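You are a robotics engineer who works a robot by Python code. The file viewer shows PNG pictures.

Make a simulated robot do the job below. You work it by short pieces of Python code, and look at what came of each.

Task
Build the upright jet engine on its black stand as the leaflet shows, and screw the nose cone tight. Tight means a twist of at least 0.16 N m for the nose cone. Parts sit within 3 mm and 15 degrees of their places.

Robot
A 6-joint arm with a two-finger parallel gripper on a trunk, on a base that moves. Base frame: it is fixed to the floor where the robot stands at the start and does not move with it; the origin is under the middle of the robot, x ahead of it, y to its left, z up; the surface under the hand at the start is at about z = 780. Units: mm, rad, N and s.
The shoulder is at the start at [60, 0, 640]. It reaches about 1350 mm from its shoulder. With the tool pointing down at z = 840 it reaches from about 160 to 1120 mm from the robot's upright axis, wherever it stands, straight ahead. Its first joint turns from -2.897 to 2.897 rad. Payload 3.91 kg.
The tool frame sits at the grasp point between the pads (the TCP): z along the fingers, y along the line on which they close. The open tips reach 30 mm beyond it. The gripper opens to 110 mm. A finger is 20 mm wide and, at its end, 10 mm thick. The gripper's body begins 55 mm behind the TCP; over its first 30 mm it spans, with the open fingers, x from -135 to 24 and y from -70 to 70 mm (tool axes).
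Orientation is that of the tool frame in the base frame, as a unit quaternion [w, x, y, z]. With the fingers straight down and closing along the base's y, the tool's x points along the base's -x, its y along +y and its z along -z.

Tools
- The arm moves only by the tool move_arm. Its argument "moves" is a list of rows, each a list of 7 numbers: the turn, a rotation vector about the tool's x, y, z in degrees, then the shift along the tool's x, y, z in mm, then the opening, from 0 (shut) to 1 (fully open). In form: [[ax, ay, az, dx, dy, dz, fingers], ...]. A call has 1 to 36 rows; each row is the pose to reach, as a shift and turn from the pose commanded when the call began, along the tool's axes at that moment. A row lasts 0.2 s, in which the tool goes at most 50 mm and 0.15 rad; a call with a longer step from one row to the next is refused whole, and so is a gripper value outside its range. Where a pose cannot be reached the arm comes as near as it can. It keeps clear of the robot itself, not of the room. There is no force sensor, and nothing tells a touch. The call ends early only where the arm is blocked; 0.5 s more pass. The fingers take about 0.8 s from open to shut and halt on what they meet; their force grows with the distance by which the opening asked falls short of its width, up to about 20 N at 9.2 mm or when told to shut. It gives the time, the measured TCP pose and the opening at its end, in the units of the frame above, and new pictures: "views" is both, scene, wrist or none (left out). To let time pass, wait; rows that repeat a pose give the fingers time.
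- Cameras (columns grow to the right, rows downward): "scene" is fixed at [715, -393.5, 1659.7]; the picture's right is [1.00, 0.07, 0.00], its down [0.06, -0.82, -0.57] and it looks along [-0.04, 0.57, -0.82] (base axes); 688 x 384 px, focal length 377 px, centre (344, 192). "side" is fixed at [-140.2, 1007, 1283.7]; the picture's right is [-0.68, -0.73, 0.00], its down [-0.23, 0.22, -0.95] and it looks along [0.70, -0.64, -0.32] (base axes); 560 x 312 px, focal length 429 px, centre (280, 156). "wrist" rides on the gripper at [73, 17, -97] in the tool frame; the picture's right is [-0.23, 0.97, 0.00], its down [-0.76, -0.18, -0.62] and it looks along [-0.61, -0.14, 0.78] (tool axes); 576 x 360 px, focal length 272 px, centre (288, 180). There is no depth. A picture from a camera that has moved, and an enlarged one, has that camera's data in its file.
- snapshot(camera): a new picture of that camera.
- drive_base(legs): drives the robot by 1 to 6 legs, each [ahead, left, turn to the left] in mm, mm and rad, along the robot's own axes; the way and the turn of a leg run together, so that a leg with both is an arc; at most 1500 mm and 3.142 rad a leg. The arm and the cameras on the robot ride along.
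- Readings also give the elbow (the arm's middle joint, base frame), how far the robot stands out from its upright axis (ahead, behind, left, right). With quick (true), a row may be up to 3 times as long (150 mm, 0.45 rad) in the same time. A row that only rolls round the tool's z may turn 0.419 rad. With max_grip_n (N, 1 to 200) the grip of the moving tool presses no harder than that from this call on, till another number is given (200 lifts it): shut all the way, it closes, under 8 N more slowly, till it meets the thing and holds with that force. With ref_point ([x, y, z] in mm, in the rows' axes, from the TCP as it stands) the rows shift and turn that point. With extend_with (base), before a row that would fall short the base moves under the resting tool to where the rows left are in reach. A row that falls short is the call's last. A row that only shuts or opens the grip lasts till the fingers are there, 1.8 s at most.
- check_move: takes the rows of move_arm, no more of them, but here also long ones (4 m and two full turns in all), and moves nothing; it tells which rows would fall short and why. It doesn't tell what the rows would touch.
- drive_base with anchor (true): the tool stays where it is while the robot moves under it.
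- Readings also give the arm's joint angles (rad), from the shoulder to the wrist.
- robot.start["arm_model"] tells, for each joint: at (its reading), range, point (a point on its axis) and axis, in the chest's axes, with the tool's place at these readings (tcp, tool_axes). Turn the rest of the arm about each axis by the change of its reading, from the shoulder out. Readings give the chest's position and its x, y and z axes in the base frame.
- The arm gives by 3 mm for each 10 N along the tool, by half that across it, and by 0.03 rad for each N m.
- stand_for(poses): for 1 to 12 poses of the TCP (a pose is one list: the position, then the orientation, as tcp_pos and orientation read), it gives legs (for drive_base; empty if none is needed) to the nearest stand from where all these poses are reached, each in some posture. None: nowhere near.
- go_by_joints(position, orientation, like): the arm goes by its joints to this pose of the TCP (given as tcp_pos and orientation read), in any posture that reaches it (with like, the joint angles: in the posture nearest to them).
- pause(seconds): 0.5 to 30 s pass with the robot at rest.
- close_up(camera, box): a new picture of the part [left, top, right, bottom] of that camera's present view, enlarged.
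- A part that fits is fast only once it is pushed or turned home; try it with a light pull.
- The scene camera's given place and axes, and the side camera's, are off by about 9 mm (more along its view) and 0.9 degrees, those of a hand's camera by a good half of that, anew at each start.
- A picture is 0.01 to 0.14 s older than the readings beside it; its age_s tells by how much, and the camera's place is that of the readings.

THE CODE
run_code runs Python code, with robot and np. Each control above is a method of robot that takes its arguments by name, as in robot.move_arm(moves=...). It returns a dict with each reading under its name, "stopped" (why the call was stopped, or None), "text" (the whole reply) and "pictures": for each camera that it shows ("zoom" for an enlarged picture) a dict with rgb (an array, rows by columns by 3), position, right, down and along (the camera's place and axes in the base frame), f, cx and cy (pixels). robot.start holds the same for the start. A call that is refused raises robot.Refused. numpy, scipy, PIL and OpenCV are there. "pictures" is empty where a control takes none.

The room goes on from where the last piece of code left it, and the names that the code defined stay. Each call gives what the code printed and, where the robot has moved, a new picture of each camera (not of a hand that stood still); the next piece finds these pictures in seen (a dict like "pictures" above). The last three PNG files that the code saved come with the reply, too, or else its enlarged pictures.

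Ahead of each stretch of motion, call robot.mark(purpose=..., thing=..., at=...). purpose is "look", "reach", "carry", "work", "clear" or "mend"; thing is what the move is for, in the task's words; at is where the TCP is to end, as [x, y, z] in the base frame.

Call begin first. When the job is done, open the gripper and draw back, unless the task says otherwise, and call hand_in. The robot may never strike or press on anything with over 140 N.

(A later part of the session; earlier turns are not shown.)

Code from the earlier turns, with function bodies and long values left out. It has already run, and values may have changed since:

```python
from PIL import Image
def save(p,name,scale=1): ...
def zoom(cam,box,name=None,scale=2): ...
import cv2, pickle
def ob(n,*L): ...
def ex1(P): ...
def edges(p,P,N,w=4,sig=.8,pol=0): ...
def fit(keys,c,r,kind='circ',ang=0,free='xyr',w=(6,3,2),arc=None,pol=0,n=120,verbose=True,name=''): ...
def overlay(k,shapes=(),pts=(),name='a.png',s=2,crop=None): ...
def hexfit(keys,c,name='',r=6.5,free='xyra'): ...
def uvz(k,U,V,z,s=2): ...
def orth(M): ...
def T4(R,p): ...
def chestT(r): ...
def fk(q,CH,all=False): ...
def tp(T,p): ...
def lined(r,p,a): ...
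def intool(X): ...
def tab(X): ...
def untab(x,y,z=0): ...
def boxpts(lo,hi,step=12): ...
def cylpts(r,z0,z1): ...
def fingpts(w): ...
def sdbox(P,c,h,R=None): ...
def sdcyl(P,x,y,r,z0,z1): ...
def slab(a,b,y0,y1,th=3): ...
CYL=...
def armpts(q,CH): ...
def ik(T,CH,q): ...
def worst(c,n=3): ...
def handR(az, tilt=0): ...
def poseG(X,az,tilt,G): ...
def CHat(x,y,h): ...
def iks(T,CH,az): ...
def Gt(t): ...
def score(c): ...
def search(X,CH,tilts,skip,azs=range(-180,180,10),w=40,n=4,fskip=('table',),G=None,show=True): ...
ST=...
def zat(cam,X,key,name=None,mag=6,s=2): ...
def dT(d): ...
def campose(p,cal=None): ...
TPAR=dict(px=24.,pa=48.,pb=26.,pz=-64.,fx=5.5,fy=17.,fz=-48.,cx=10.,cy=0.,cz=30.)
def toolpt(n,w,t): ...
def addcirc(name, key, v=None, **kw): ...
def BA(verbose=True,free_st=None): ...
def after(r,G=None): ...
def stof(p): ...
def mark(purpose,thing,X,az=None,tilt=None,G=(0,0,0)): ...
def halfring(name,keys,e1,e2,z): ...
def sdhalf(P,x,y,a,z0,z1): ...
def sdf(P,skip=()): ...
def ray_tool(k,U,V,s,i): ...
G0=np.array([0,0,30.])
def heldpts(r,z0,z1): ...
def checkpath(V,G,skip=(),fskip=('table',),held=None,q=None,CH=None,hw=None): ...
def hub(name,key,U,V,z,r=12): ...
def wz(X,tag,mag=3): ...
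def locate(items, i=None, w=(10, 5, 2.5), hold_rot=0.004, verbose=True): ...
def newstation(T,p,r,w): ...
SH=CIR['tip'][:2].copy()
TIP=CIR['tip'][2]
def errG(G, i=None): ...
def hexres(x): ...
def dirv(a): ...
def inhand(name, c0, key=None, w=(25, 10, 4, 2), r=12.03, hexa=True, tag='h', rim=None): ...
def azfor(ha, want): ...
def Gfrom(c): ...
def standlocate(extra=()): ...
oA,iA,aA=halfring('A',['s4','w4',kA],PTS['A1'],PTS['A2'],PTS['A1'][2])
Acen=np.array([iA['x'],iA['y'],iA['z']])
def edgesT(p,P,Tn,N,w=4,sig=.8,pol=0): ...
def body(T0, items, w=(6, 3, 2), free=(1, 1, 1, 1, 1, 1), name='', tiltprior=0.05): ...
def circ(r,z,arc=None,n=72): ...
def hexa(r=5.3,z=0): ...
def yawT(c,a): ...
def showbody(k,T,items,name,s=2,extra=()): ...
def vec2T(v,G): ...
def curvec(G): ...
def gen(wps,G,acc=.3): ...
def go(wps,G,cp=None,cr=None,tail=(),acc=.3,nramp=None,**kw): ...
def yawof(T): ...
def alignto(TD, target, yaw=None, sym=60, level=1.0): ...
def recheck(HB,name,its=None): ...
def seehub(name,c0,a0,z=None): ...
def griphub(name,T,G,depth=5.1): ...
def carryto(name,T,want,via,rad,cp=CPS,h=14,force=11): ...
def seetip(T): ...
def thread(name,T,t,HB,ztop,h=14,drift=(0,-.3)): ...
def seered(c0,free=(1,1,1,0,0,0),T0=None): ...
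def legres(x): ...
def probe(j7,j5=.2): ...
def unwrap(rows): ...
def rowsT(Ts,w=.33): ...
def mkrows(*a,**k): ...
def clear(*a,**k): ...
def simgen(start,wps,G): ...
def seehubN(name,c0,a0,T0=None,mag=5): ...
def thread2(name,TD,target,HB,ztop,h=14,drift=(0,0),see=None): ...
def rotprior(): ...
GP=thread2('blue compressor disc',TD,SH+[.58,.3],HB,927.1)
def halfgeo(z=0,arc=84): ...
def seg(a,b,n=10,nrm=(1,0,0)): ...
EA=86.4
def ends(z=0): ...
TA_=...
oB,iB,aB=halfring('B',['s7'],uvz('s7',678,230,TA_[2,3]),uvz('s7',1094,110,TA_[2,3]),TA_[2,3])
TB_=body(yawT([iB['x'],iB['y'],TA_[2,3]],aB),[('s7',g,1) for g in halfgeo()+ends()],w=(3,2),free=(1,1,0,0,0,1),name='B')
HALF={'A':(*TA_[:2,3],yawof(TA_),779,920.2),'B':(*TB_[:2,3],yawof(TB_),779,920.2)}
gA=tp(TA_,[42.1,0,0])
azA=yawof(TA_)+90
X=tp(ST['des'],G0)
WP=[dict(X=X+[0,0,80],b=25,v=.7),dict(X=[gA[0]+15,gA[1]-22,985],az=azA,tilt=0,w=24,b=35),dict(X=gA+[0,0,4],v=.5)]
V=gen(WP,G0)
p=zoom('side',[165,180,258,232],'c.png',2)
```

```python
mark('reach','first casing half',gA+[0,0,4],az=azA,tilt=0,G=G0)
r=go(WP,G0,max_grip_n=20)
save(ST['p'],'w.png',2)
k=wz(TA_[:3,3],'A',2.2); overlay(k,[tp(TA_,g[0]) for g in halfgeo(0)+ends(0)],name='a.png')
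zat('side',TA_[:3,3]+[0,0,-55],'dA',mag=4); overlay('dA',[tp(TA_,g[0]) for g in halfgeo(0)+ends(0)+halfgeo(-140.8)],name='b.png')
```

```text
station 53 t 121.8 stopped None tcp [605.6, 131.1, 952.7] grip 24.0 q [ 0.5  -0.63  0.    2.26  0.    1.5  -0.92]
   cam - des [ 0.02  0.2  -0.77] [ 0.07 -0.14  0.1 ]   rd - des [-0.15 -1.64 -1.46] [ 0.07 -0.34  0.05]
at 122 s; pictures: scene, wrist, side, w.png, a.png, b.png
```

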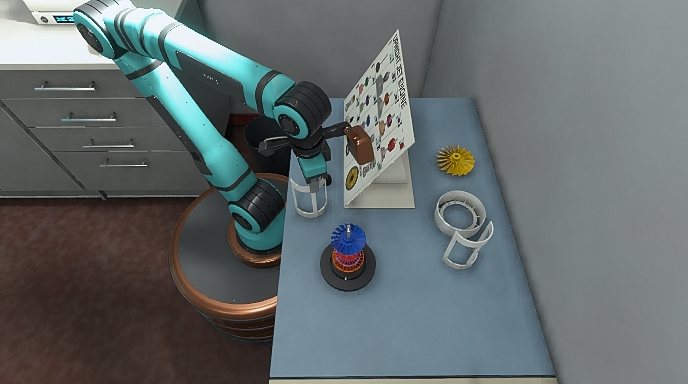

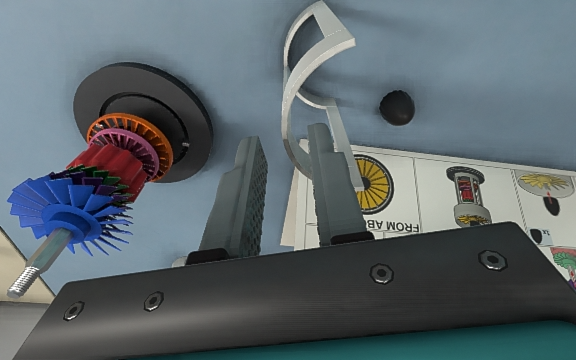

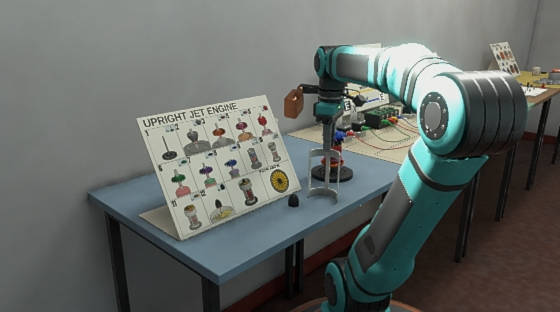

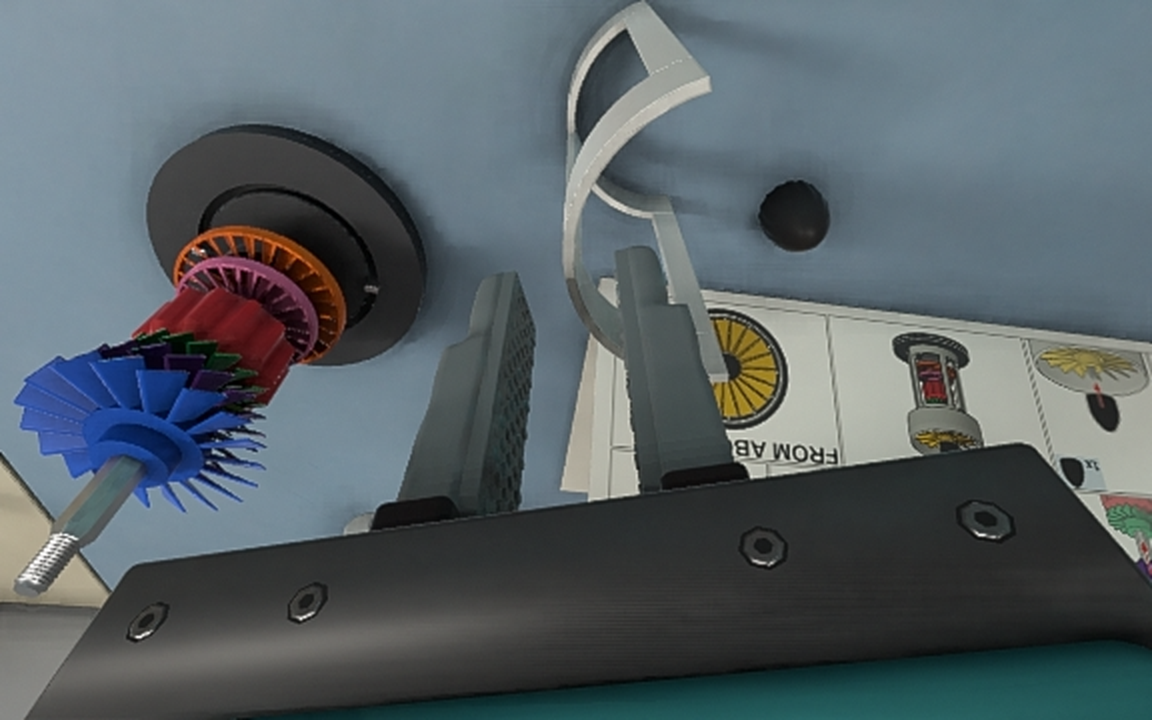

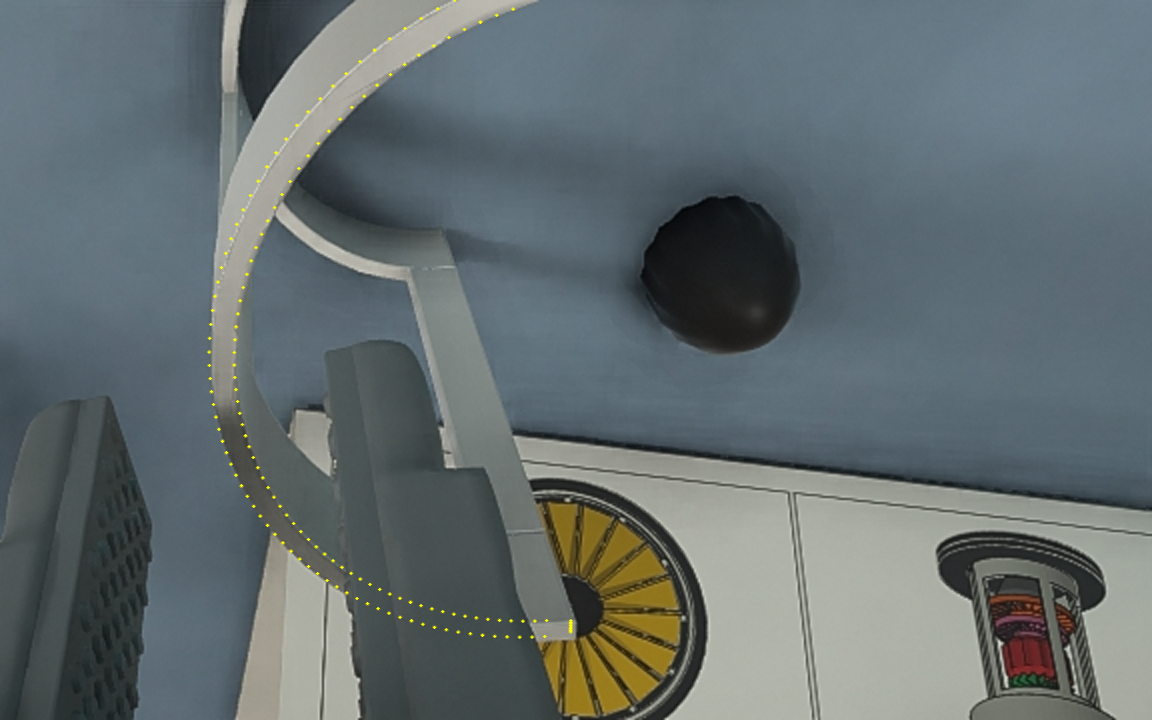

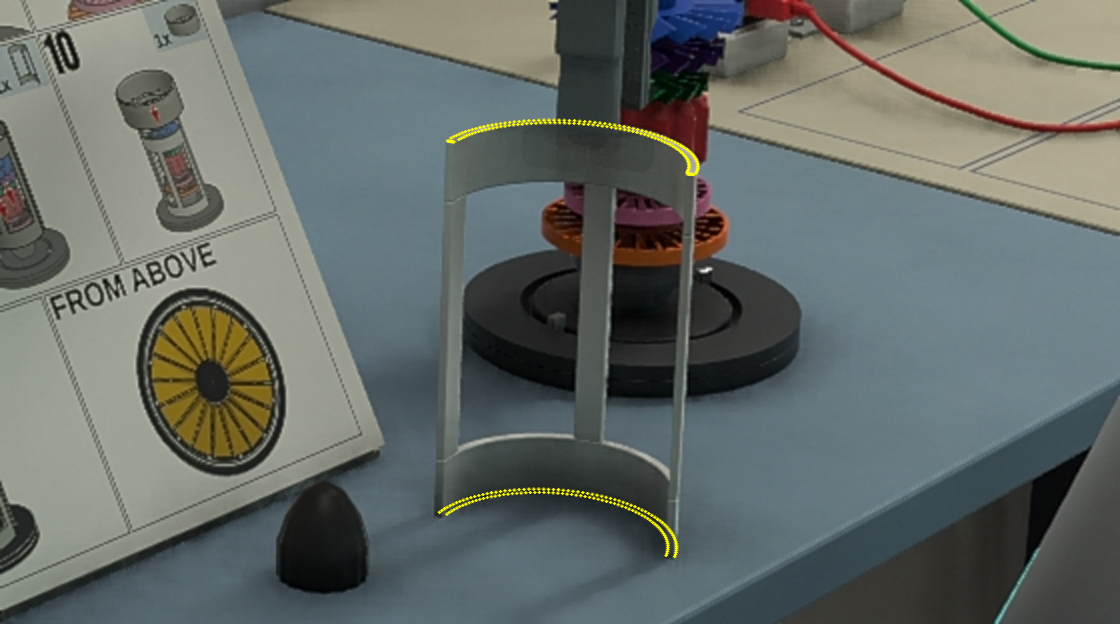

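```python
kA=wz(tp(TA_,[25,0,0]),'A',2.0)
kA2=wz(tp(TA_,[25,-25,-40]),'A2',2.4)
kS=wz([*SH,793],'S',2.6); kT=wz([*SH,950],'T',2.6)
zat('scene',TA_[:3,3]+[0,0,-55],'sA',mag=6)
rotprior()
overlay(kS,[tp(T4(np.eye(3),[*SH,0]),circ(68,793.25)[0]),tp(T4(np.eye(3),[*SH,0]),circ(44.7,793.25)[0]),tp(T4(np.eye(3),[*SH,0]),circ(39.7,793.25)[0])],name='a.png')
overlay(kA,[tp(TA_,g[0]) for g in halfgeo(0)+ends(0)+halfgeo(-140.8)],name='b.png')
overlay('sA',[tp(TA_,g[0]) for g in halfgeo(0)+ends(0)+halfgeo(-140.8)],name='c.png')
```

```text
at 122 s; pictures: a.png, b.png, c.png
```

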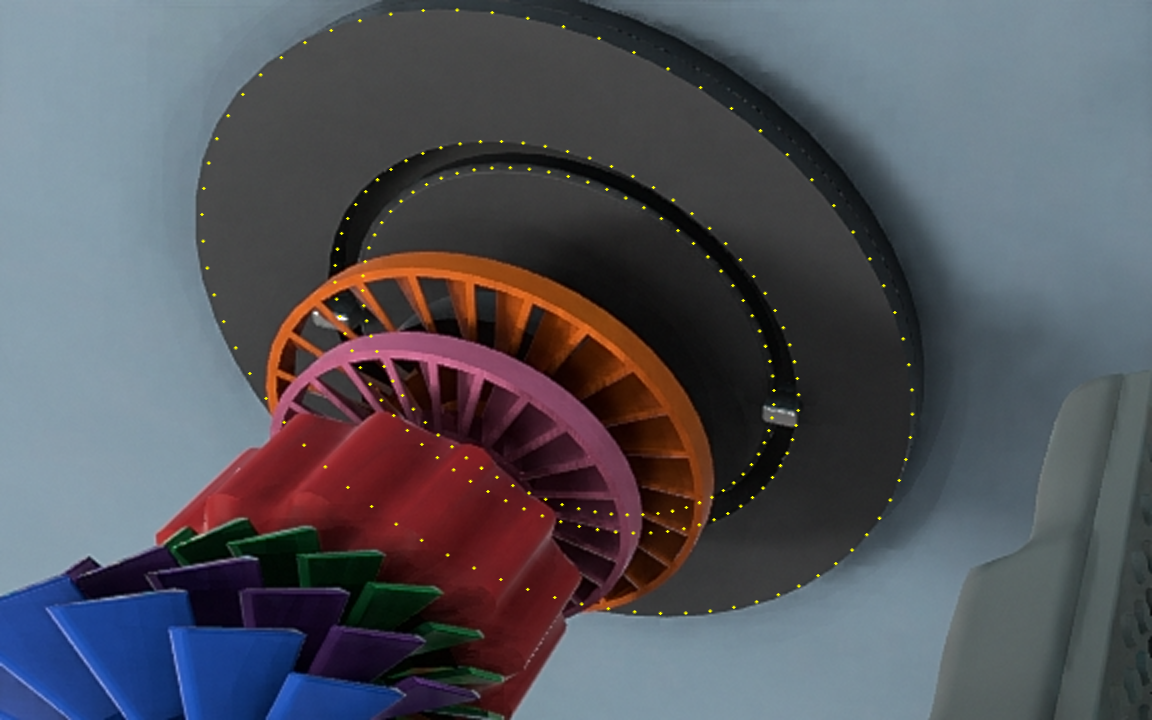

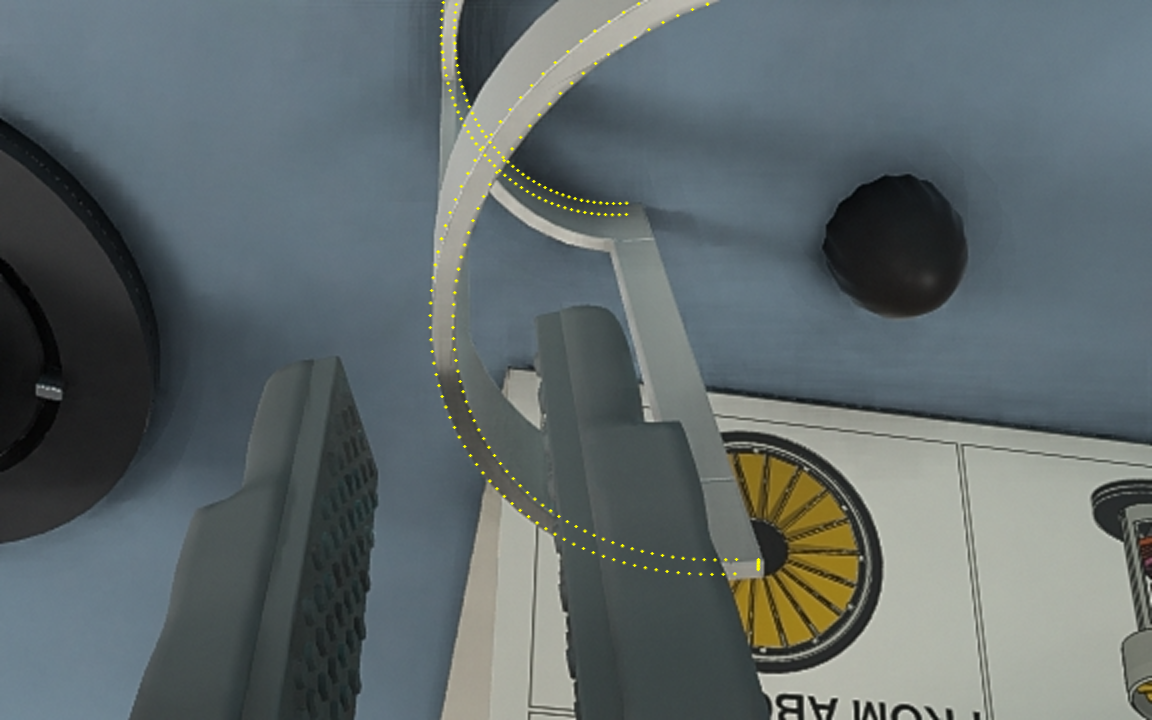

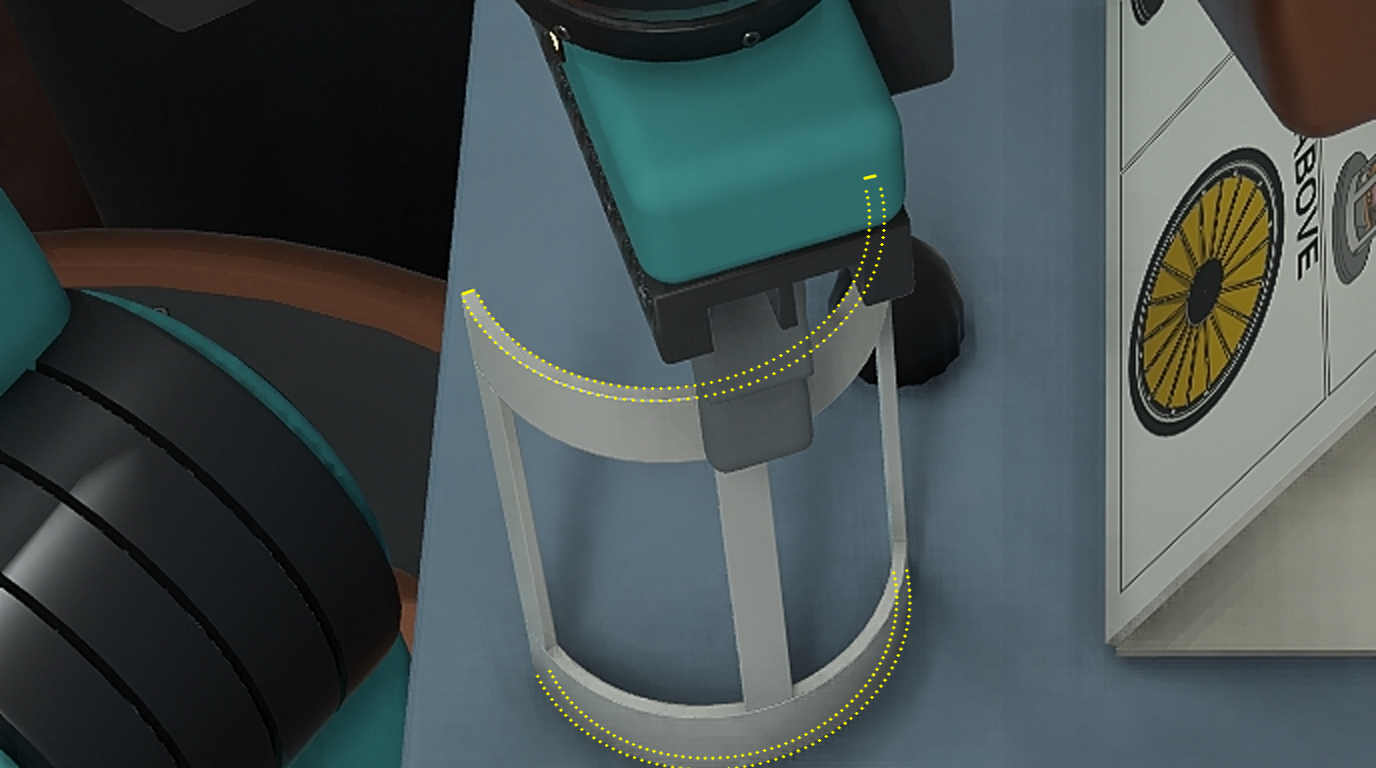

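```python
def wedge(T,a0,a1): 
    y=yawof(T); return (y+a0,y+a1)
kA3=wz(tp(TA_,[30,-22,0]),'A3',2.6)
Tl=locate([(kS,[*SH,793.25],68,(-120,100),1),(kS,[*SH,793.25],44.7,(100,250),.6),(kT,[*SH,TIP],2.95,None,.3),(kT,[*SH,927.3],12,None,.3),
   (kA,TA_[:3,3],41,wedge(TA_,-40,30),1),(kA,TA_[:3,3],44,wedge(TA_,0,40),1),(kA3,TA_[:3,3],41,wedge(TA_,-84,0),1)],hold_rot=.003)
overlay(kT,[tp(T4(np.eye(3),[*SH,0]),g[0]) for g in (circ(2.95,TIP,n=20),circ(12,927.3))],name='a.png')
overlay(kA3,[tp(TA_,g[0]) for g in halfgeo(0)+ends(0)+halfgeo(-140.8)],name='b.png')
IT=[(kA,circ(41,0,(-40,40)),1),(kA,circ(44,0,(0,40)),1),(kA3,circ(41,0,(-84,0)),1),(kA3,ends(0)[1],2),(kA,ends(0)[0],2)]
TA=body(TA_,IT,free=(1,1,0,0,0,1),name='A'); print(tp(np.linalg.inv(Tl),tp(TA,[42.1,0,0])), yawof(TA)+90, ST['az'])
showbody(kA3,TA,IT,'c.png')
```

```text
located 53 true-des [ 0.53 -0.14 -1.58] [ 0.12 -0.21  0.09] true-cmd [ 2.58 -1.9  -2.38]
  inliers [('S_53', 50), ('S_53', 68), ('T_53', 60), ('T_53', 51), ('A_53', 47), ('A_53', 70), ('A3_53', 56)]
A at [588.5  171.16 920.16] axis (deg) [0. 0.] yaw -65.89 [('A_53', 45, 72), ('A_53', 69, 72), ('A3_53', 55, 72), ('A3_53', 8, 8), ('A_53', 0, 8)]
[ 0.62  0.34 32.42] 24.108621237646545 24.188403574364358
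at 122 s; pictures: a.png, b.png, c.png
```

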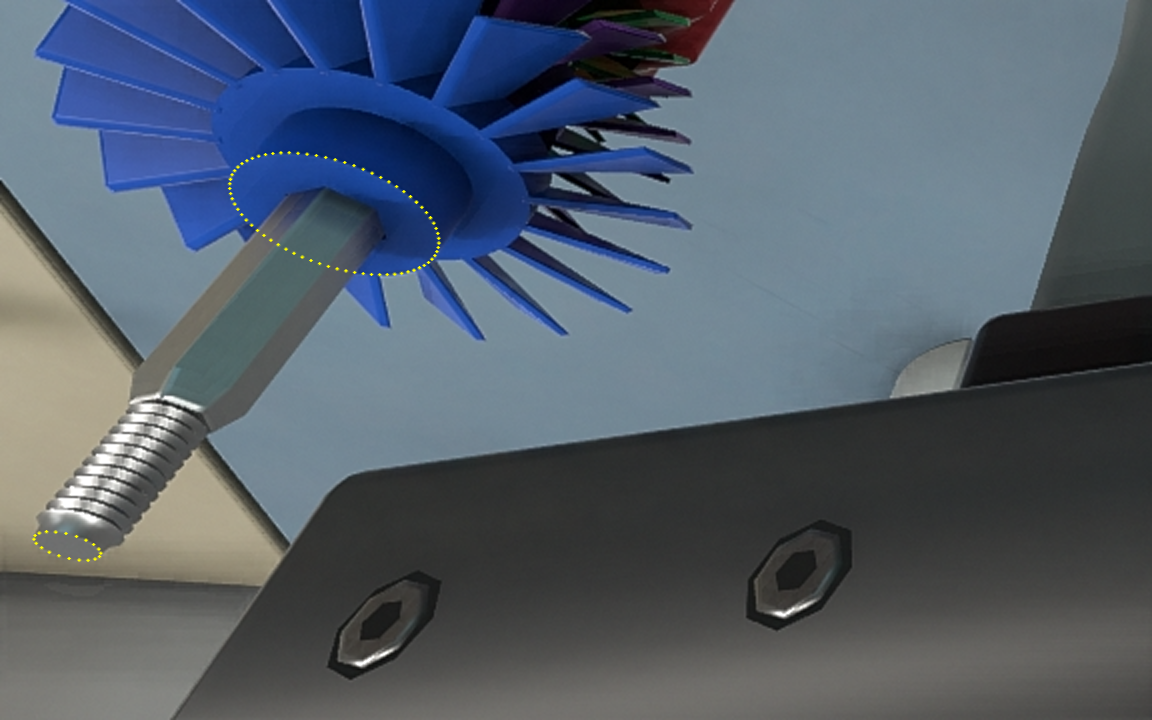

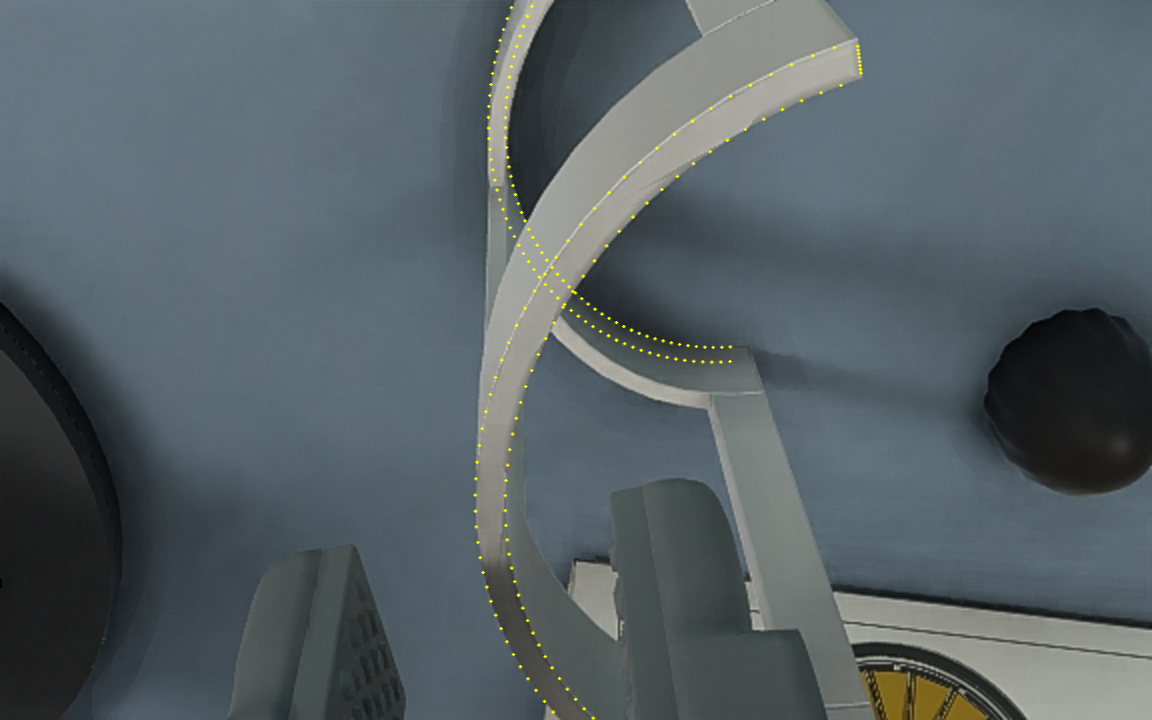

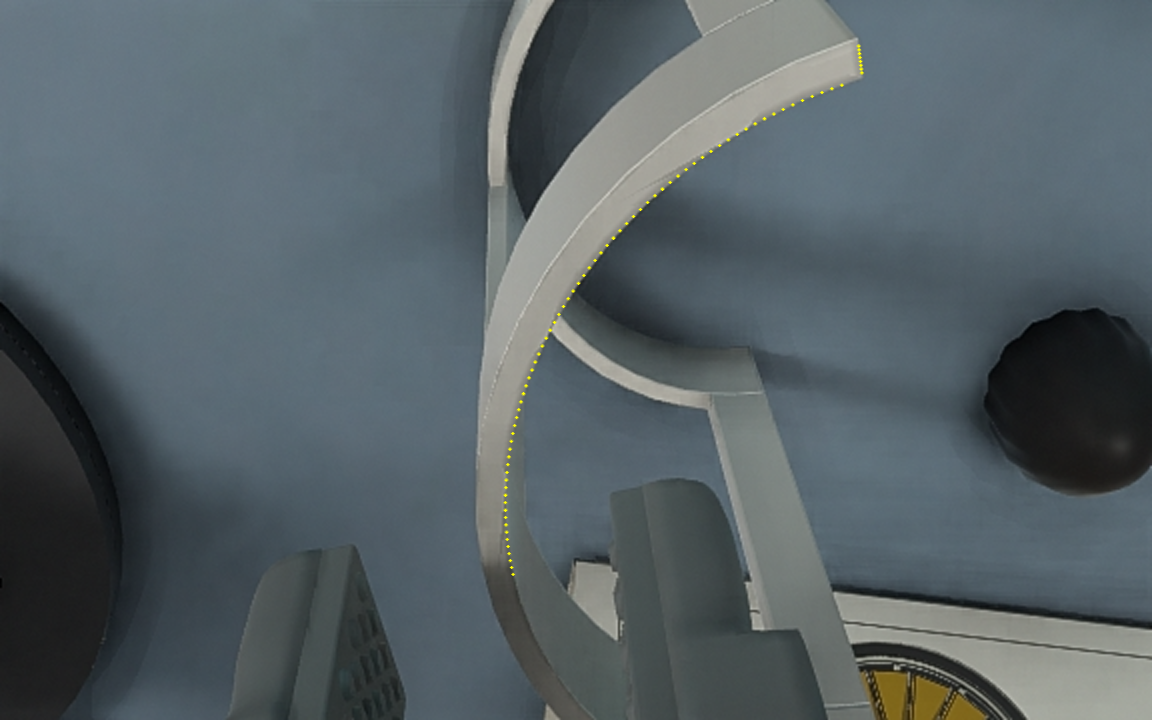

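```python
print(TPAR)
d=tp(TA,[42.1,0,0])+[0,0,-6.3]-tp(Tl,G0); print(d)
mark('reach','first casing half',tp(TA,[42.1,0,-6.3]),G=G0)
go([dict(dX=d,w=13,az=ST['az']-0.15,v=.15)],G0)
go([],G0,tail=[0],max_grip_n=20)
def seehalf(T0,name,arcs=None,scene=True,side=True,free=(1,1,1,1,1,1)):
    i=ST['i']; ks=[wz(tp(T0,[25,10,0]),'Ha',2.2),wz(tp(T0,[28,-22,0]),'Hb',2.6)]
    return ks
ks=seehalf(TA,'A')
overlay(ks[0],[tp(TA,g[0]) for g in halfgeo(0)+ends(0)+halfgeo(-140.8)],name='a.png')
zat('side',TA[:3,3]+[0,0,-55],'dA',mag=4); overlay('dA',[tp(TA,g[0]) for g in halfgeo(0)+ends(0)+halfgeo(-140.8)],name='b.png')
zat('scene',TA[:3,3]+[0,0,-70],'sA',mag=5.5); overlay('sA',[tp(TA,g[0]) for g in halfgeo(0)+ends(0)+halfgeo(-140.8)],name='c.png')
```

```text
{'px': np.float64(23.401596643320865), 'pa': np.float64(46.152527533266486), 'pb': np.float64(25.338752804963992), 'pz': np.float64(-64.47761588429506), 'fx': np.float64(5.5656509505656695), 'fy': np.float64(16.698700644558276), 'fz': np.float64(-48.82546158927621), 'cx': np.float64(9.730540658338404), 'cy': np.float64(1.051640961459389), 'cz': np.float64(29.96749831380035)}
[-0.69  0.07 -8.72]
station 54 t 122.8 stopped None tcp [605.3, 133.3, 944.0] grip 13.0 q [ 0.49 -0.63  0.    2.28  0.    1.49 -0.92]
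   cam - des [-1.03  1.72 -1.37] [ 0.04 -0.13  0.35]   rd - des [ 0.25  0.49 -1.45] [ 0.05 -0.22  0.2 ]
station 55 t 123.4 stopped None tcp [605.5, 133.3, 944.4] grip 3.3 q [ 0.49 -0.63  0.    2.28  0.    1.49 -0.92]
   cam - des [-0.74  1.77 -0.99] [ 0.   -0.12  0.36]   rd - des [ 0.45  0.49 -1.05] [-0.06 -0.25  0.2 ]
at 123 s; pictures: scene, wrist, side, a.png, b.png, c.png
```

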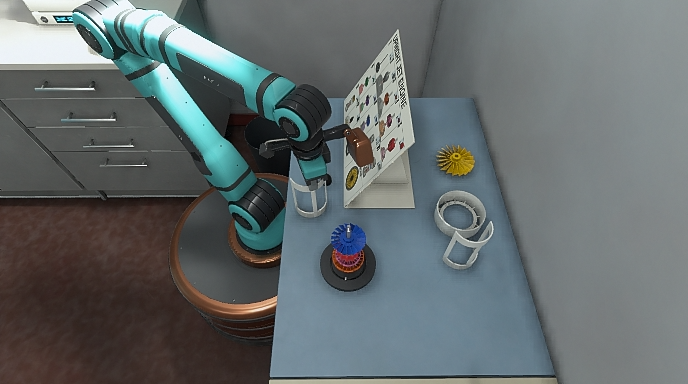

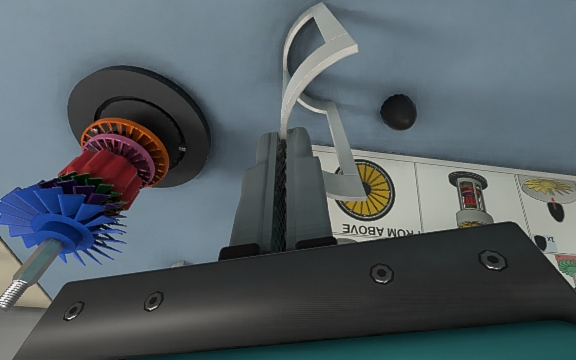

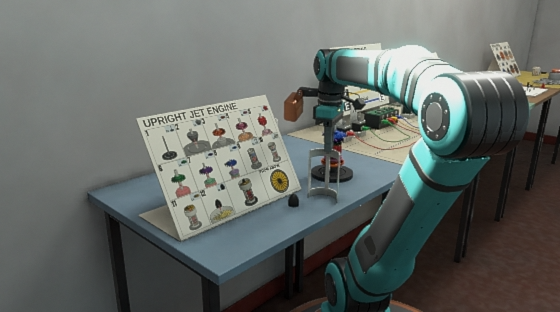

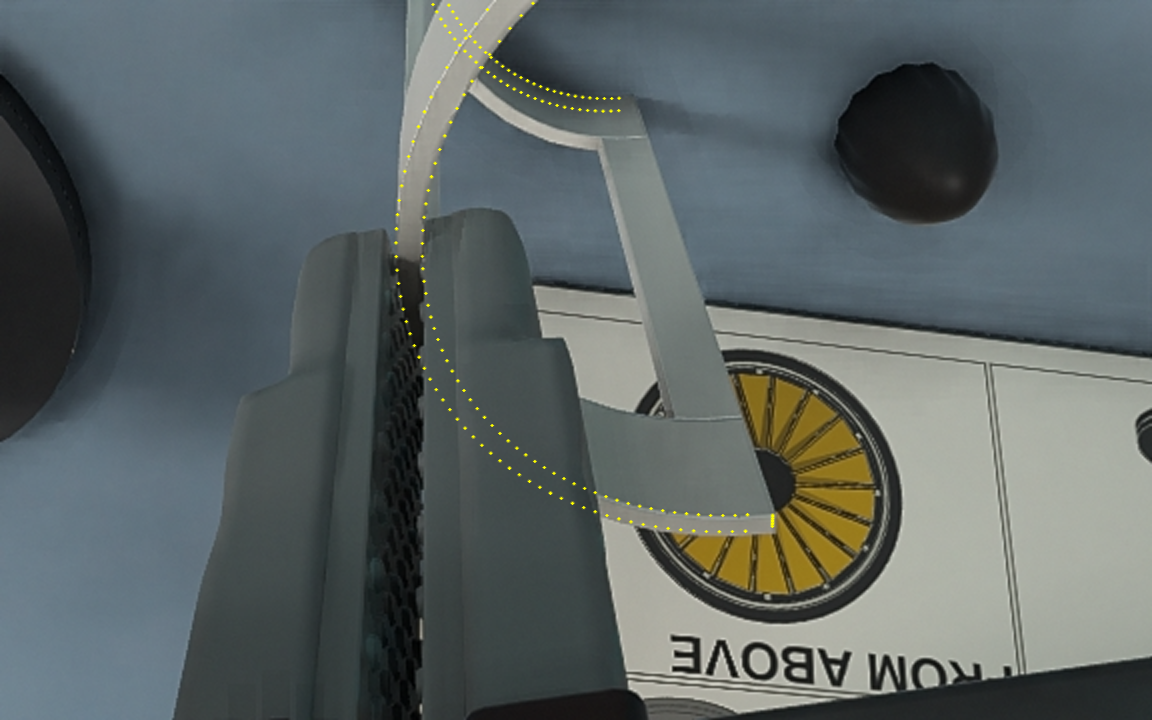

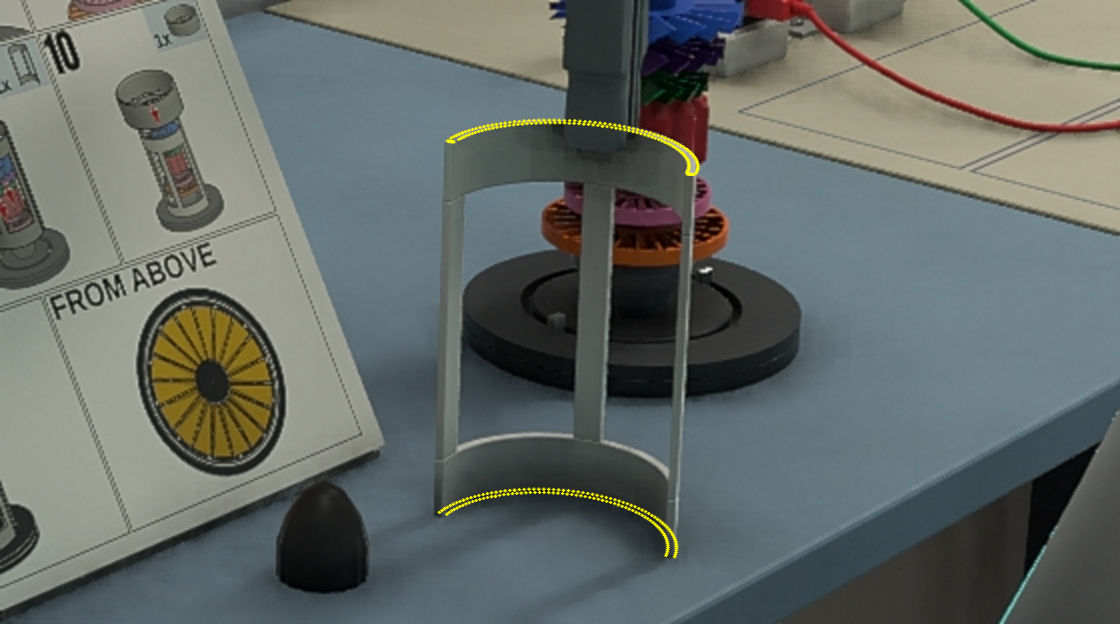

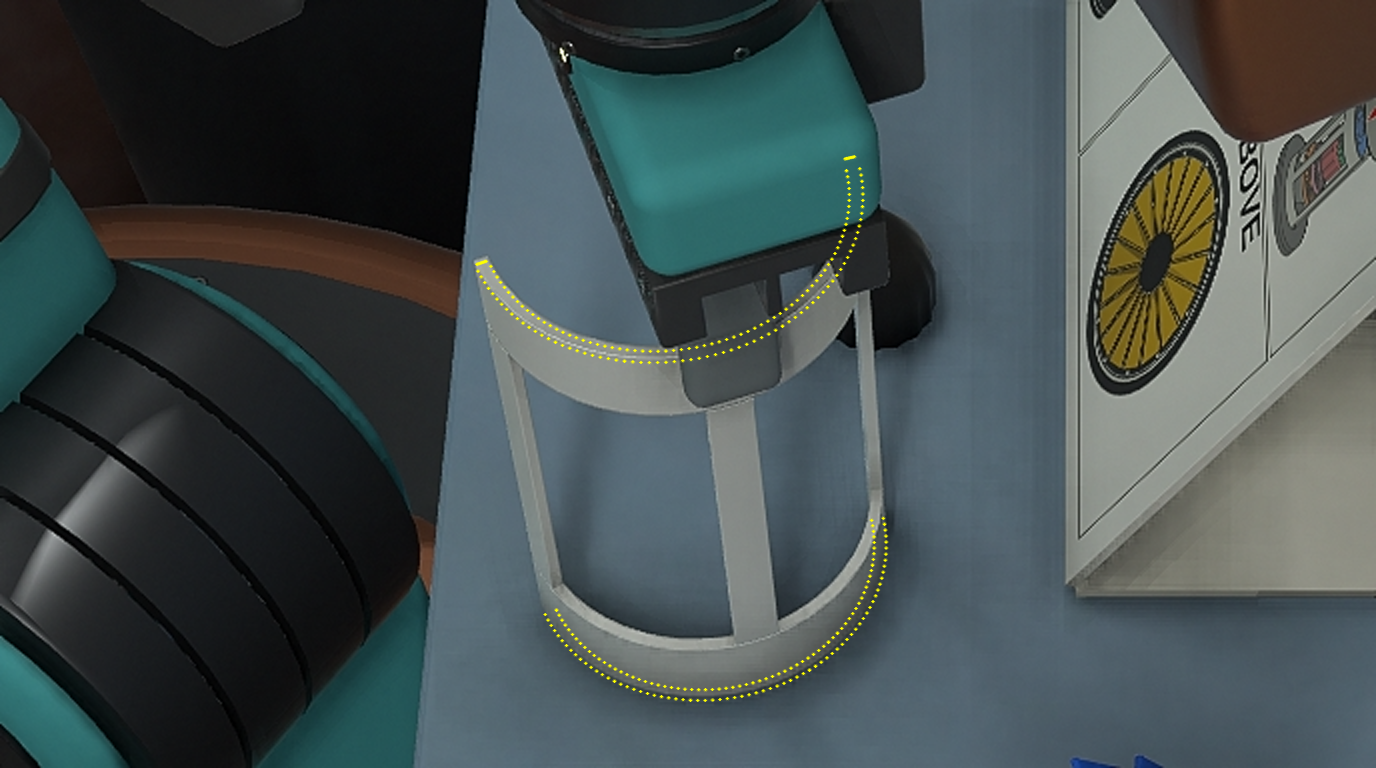

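```python
rotprior(); kS=wz([*SH,793],'S',2.6); kT=wz([*SH,940],'T',2.6); kB=wz(tp(TA,[28,-15,-130]),'Hc',3.5); kC=wz(tp(TA,[15,38,-70]),'Hd',3.2)
Tl=locate([(kS,[*SH,793.25],68,(-120,100),1),(kS,[*SH,793.25],44.7,(100,250),.6),(kT,[*SH,927.3],12,None,.5)],hold_rot=.002)
IT=[(ks[1],circ(41,0,(-84,-15)),1),(ks[1],circ(44,0,(-84,-30)),.5),(kC,circ(41,0,(62,84),24),1),(kC,circ(44,0,(62,84),24),1),(ks[1],ends(0)[1],2),(kC,ends(0)[0],2),
    ('sA',circ(44,-140.8,(-70,40)),.5),('sA',circ(41,0,(-84,-25)),.5),('dA',circ(41,-140.8,(-60,60)),.5)]
TA2=body(TA,IT,w=(5,3,2),name='A'); print(TA2[:3,3]-TA[:3,3], tp(np.linalg.inv(Tl),tp(TA2,[42.1,0,0])))
for z in (-120.8,-119.8,-118.8):
    T=body(TA2,[(kB,circ(41,z,(25,60),30),1),(kB,circ(44,z,(25,60),30),1),(kB,circ(41,z,(-60,-30),30),1),(kB,circ(44,z,(-60,-30),30),1)],w=(4,2),free=(0,0,1,0,0,0),name=str(z)); print(T[2,3]-TA2[2,3]+z)
overlay(kB,[tp(TA2,g[0]) for g in halfgeo(-120.8)+halfgeo(-140.8)+ends(-140.8)],name='a.png')
overlay(kC,[tp(TA2,g[0]) for g in halfgeo(0)+ends(0)+halfgeo(-120.8)+halfgeo(-140.8)+ends(-140.8)],name='b.png')
```

```text
located 55 true-des [ 0.46  0.83 -1.14] [ 0.06 -0.18  0.28] true-cmd [ 2.51 -0.93 -1.94]
  inliers [('S_55', 45), ('S_55', 67), ('T_55', 49)]
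A at [587.92 171.77 921.32] axis (deg) [-0.2   0.08] yaw -65.58 [('Hb_55', 57, 72), ('Hb_55', 8, 72), ('Hd_55', 0, 0), ('Hd_55', 0, 0), ('Hb_55', 8, 8), ('Hd_55', 0, 0), ('sA', 72, 72), ('sA', 71, 72), ('dA', 53, 71)]
[-0.58  0.61  1.16] [ 0.33 -0.1  22.87]
-120.8 at [587.92 171.77 922.58] axis (deg) [-0.2   0.08] yaw -65.58 [('Hc_55', 3, 10), ('Hc_55', 4, 4), ('Hc_55', 30, 30), ('Hc_55', 30, 30)]
-119.54009172021078
-119.8 at [587.92 171.77 921.61] axis (deg) [-0.2   0.08] yaw -65.58 [('Hc_55', 1, 10), ('Hc_55', 3, 4), ('Hc_55', 30, 30), ('Hc_55', 30, 30)]
-119.51768488277428
-118.8 at [587.92 171.77 920.61] axis (deg) [-0.2   0.08] yaw -65.58 [('Hc_55', 1, 10), ('Hc_55', 3, 4), ('Hc_55', 30, 30), ('Hc_55', 30, 30)]
-119.51340408757385
at 123 s; pictures: a.png, b.png
```

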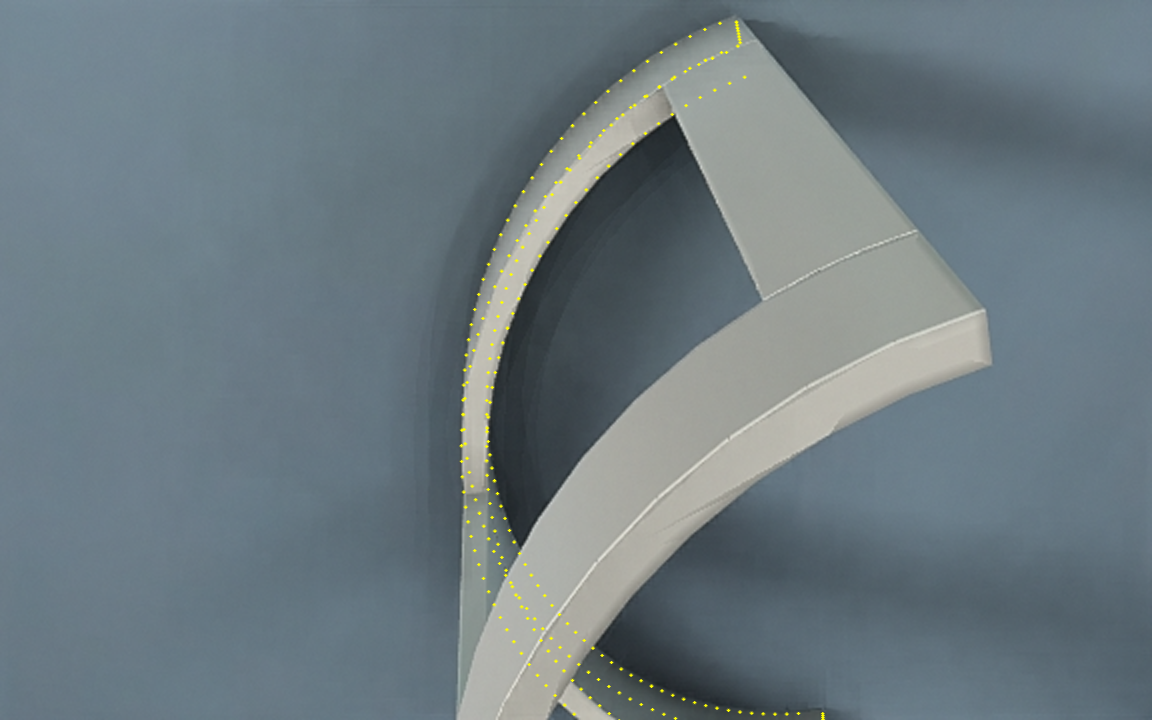

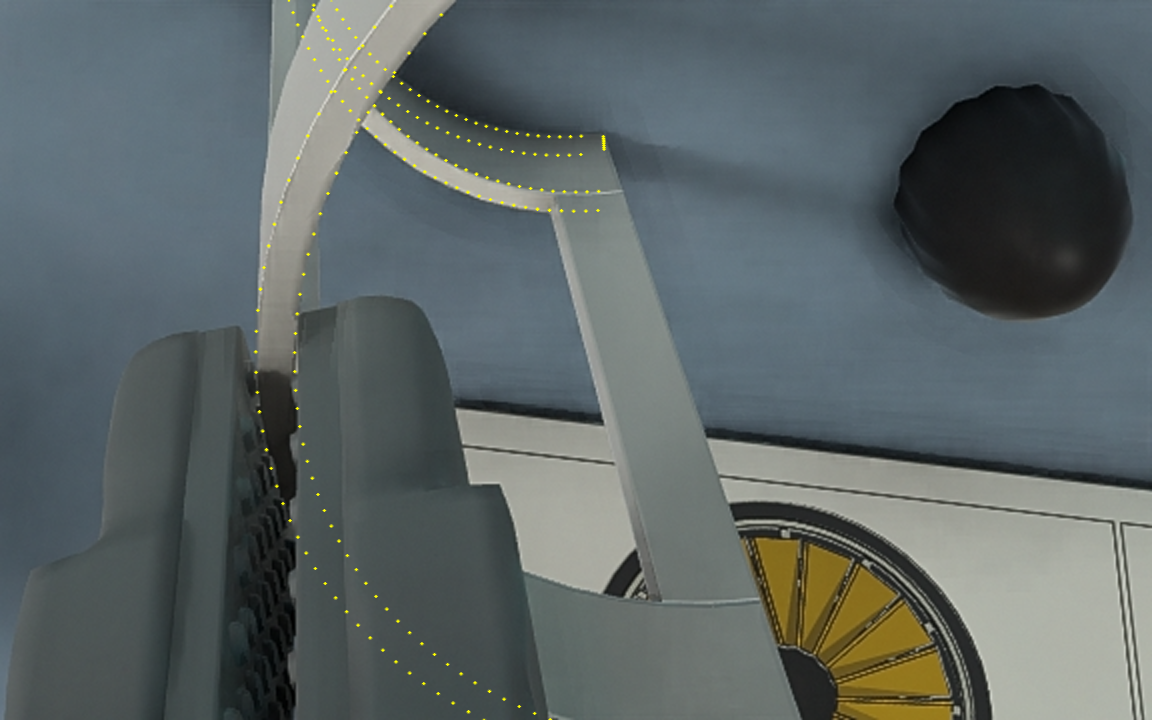

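```python
HH=140.8
def halfitems(T0,zb=-119.8,bottom=True):
    a=wz(tp(T0,[8,40,0]),'Ha',4); b=wz(tp(T0,[28,-22,0]),'Hb',2.6); c=wz(tp(T0,[28,-25,-130]),'Hc',4.5); d=wz(tp(T0,[18,36,-130]),'Hd',6)
    IT=[(b,circ(41,0,(-84,-15),40),1),(a,circ(41,0,(68,84),16),1),(a,circ(44,0,(68,84),16),1),(b,ends(0)[1],1.5),(a,ends(0)[0],1.5),
        (c,circ(41,zb,(-64,-14),24),1),(d,circ(41,zb,(36,66),16),1),(d,circ(44,zb,(36,66),16),1),
        (c,seg(44*dirv(-EA)+[0,0,-135],44*dirv(-EA)+[0,0,-20],16,dirv(-EA-90)),1),(d,seg(41*dirv(EA)+[0,0,-138],41*dirv(EA)+[0,0,-90],12,dirv(EA+90)),1)]
    if bottom: IT+=[(c,circ(44,-HH,(-84,-35),24),1),(d,circ(41,-HH,(45,84),20),1)]
    return IT,(a,b,c,d)
def mosaic(ks,T,IT,name='a.png',extra=()):
    ims=[]
    for k in ks:
        showbody(k,T,IT,'_t.png',extra=extra); ims.append(cv2.resize(np.array(Image.open('_t.png')),(768,480),interpolation=cv2.INTER_AREA))
    while len(ims)%2: ims.append(ims[0]*0)
    import os; os.remove('_t.png')
    Image.fromarray(np.vstack([np.hstack(ims[i:i+2]) for i in range(0,len(ims),2)])).save(name)
IT,kk=halfitems(TA2)
for zb in (-120.3,-119.8,-119.3):
    IT,kk=halfitems(TA2,zb); TA3=body(TA2,IT,w=(6,3,2),name='A'); print(TA3[:3,3]-TA[:3,3], tp(np.linalg.inv(Tl),tp(TA3,[42.1,0,0])))
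IT,kk=halfitems(TA2); TA3=body(TA2,IT,w=(6,3,2),name='A')
mosaic(kk,TA3,IT)
```

```text
A at [588.05 171.85 920.81] axis (deg) [-0.07  0.08] yaw -65.72 [('Hb_55', 33, 40), ('Ha_55', 14, 15), ('Ha_55', 16, 16), ('Hb_55', 8, 8), ('Ha_55', 8, 8), ('Hc_55', 8, 24), ('Hd_55', 0, 15), ('Hd_55', 0, 13), ('Hc_55', 16, 16), ('Hd_55', 12, 12), ('Hc_55', 24, 24), ('Hd_55', 15, 20)]
[-0.44  0.69  0.64] [ 0.28 -0.08 23.42]
A at [588.05 171.85 920.8 ] axis (deg) [-0.08  0.08] yaw -65.72 [('Hb_55', 33, 40), ('Ha_55', 16, 16), ('Ha_55', 16, 16), ('Hb_55', 8, 8), ('Ha_55', 8, 8), ('Hc_55', 14, 24), ('Hd_55', 0, 16), ('Hd_55', 0, 16), ('Hc_55', 16, 16), ('Hd_55', 12, 12), ('Hc_55', 23, 24), ('Hd_55', 13, 20)]
[-0.44  0.69  0.64] [ 0.28 -0.08 23.43]
A at [588.04 171.85 920.81] axis (deg) [-0.08  0.08] yaw -65.72 [('Hb_55', 33, 40), ('Ha_55', 15, 15), ('Ha_55', 16, 16), ('Hb_55', 8, 8), ('Ha_55', 8, 8), ('Hc_55', 24, 24), ('Hd_55', 15, 16), ('Hd_55', 7, 16), ('Hc_55', 16, 16), ('Hd_55', 12, 12), ('Hc_55', 24, 24), ('Hd_55', 13, 20)]
[-0.45  0.69  0.65] [ 0.28 -0.08 23.42]
A at [588.05 171.85 920.8 ] axis (deg) [-0.08  0.08] yaw -65.72 [('Hb_55', 33, 40), ('Ha_55', 15, 15), ('Ha_55', 16, 16), ('Hb_55', 8, 8), ('Ha_55', 8, 8), ('Hc_55', 14, 24), ('Hd_55', 0, 16), ('Hd_55', 0, 16), ('Hc_55', 16, 16), ('Hd_55', 12, 12), ('Hc_55', 24, 24), ('Hd_55', 14, 20)]
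at 123 s; pictures: a.png
```

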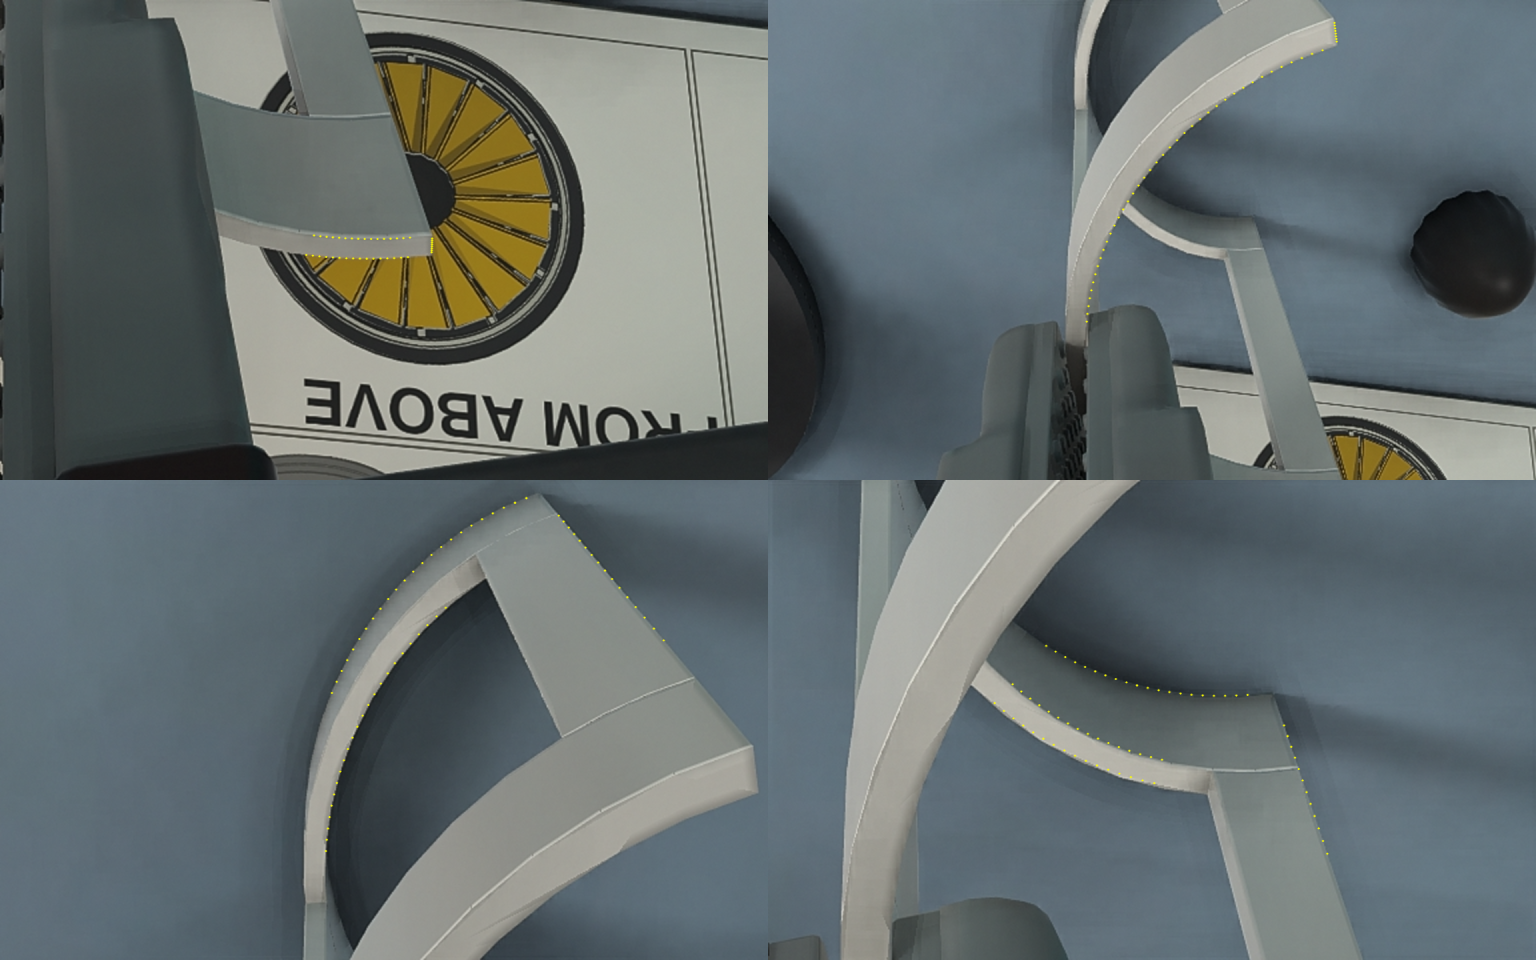

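```python
HBA=np.linalg.inv(Tl)@TA3; GA=HBA[:3,3].copy(); print(GA)
HPTS=np.vstack([circ(r,z,(-EA,EA),25)[0] for r in (41,44) for z in np.r_[np.linspace(-HH,0,30)]])
def checkheld(V,G,HB,P,skip=()):
    out={}
    for i,v in enumerate(V):
        for k,d in sdf(tp(vec2T(v,G)@HB,P),skip).items():
            if k not in out or d.min()<out[k][0]: out[k]=(d.min(),i)
    L=sorted(out.items(),key=lambda t:t[1][0]); print('held',[(k,round(float(d),1),i) for k,(d,i) in L[:6]]); return L[0][1][0]
HALF.pop('A',None)
KEY=87.
azW=ST['az']+((KEY+90-yawof(TA3)+180)%360-180); print(azW)
X0=tp(ST['des'],GA); w_=dirv(KEY+90); S3=np.r_[SH,0]
WP=[dict(X=X0+[0,0,28],b=14,v=.6),dict(X=S3+95*w_+[0,30,948],az=azW+22,b=40),dict(X=S3+72*w_+[0,0,944],az=azW,b=25,v=.6),dict(X=S3+42*w_+[0,0,943],v=.35)]
V=gen(WP,GA); checkpath(V,GA); checkheld(V,GA,HBA,HPTS,skip=('table',))
for v in V: print(np.round(v[:4],1))
```

```text
[ 0.25 42.02 23.49]
-93.2394861110154
21 rows; least clearance [('fing-b1', 40, 20), ('hand-shaft', 52, 8), ('fing-pu1', 52, 20), ('arm-table', 57, 20), ('hand-leaflet', 59, 0), ('self', 62, 8)] end q [ 0.83 -0.46  0.    2.15 -0.    1.45  0.8 ]
held [('stand', 8.9, 20), ('b1', 22.4, 20), ('o1', 23.6, 20), ('pu1', 28.5, 20), ('p1', 31.7, 20), ('r1', 33.5, 20)]
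[587.7 171.1 933.6  24. ]
[588.2 167.1 949.9  21.3]
[589.4 157.6 949.8  14.6]
[590.8 147.  949.6   7.2]
[592.1 136.4 949.5  -0.2]
[593.5 125.8 949.3  -7.6]
[594.8 115.2 949.2 -15. ]
[596.1 104.6 949.  -22.4]
[597.5  93.9 948.8 -29.8]
[598.8  83.3 948.7 -37.2]
[600.2  72.7 948.5 -44.6]
[601.5  62.1 948.4 -52. ]
[602.9  51.5 948.2 -59.4]
[604.4  41.  948.1 -66.7]
[607.8  31.9 947.5 -73.1]
[612.6  24.3 946.7 -78.5]
[617.7  17.3 945.8 -83.4]
[622.9  10.3 944.9 -88.3]
[636.    3.9 943.8 -92.5]
[651.6   2.1 943.2 -93.2]
[657.9   1.8 943.  -93.2]
at 123 s; pictures: none, as the robot has not moved
```

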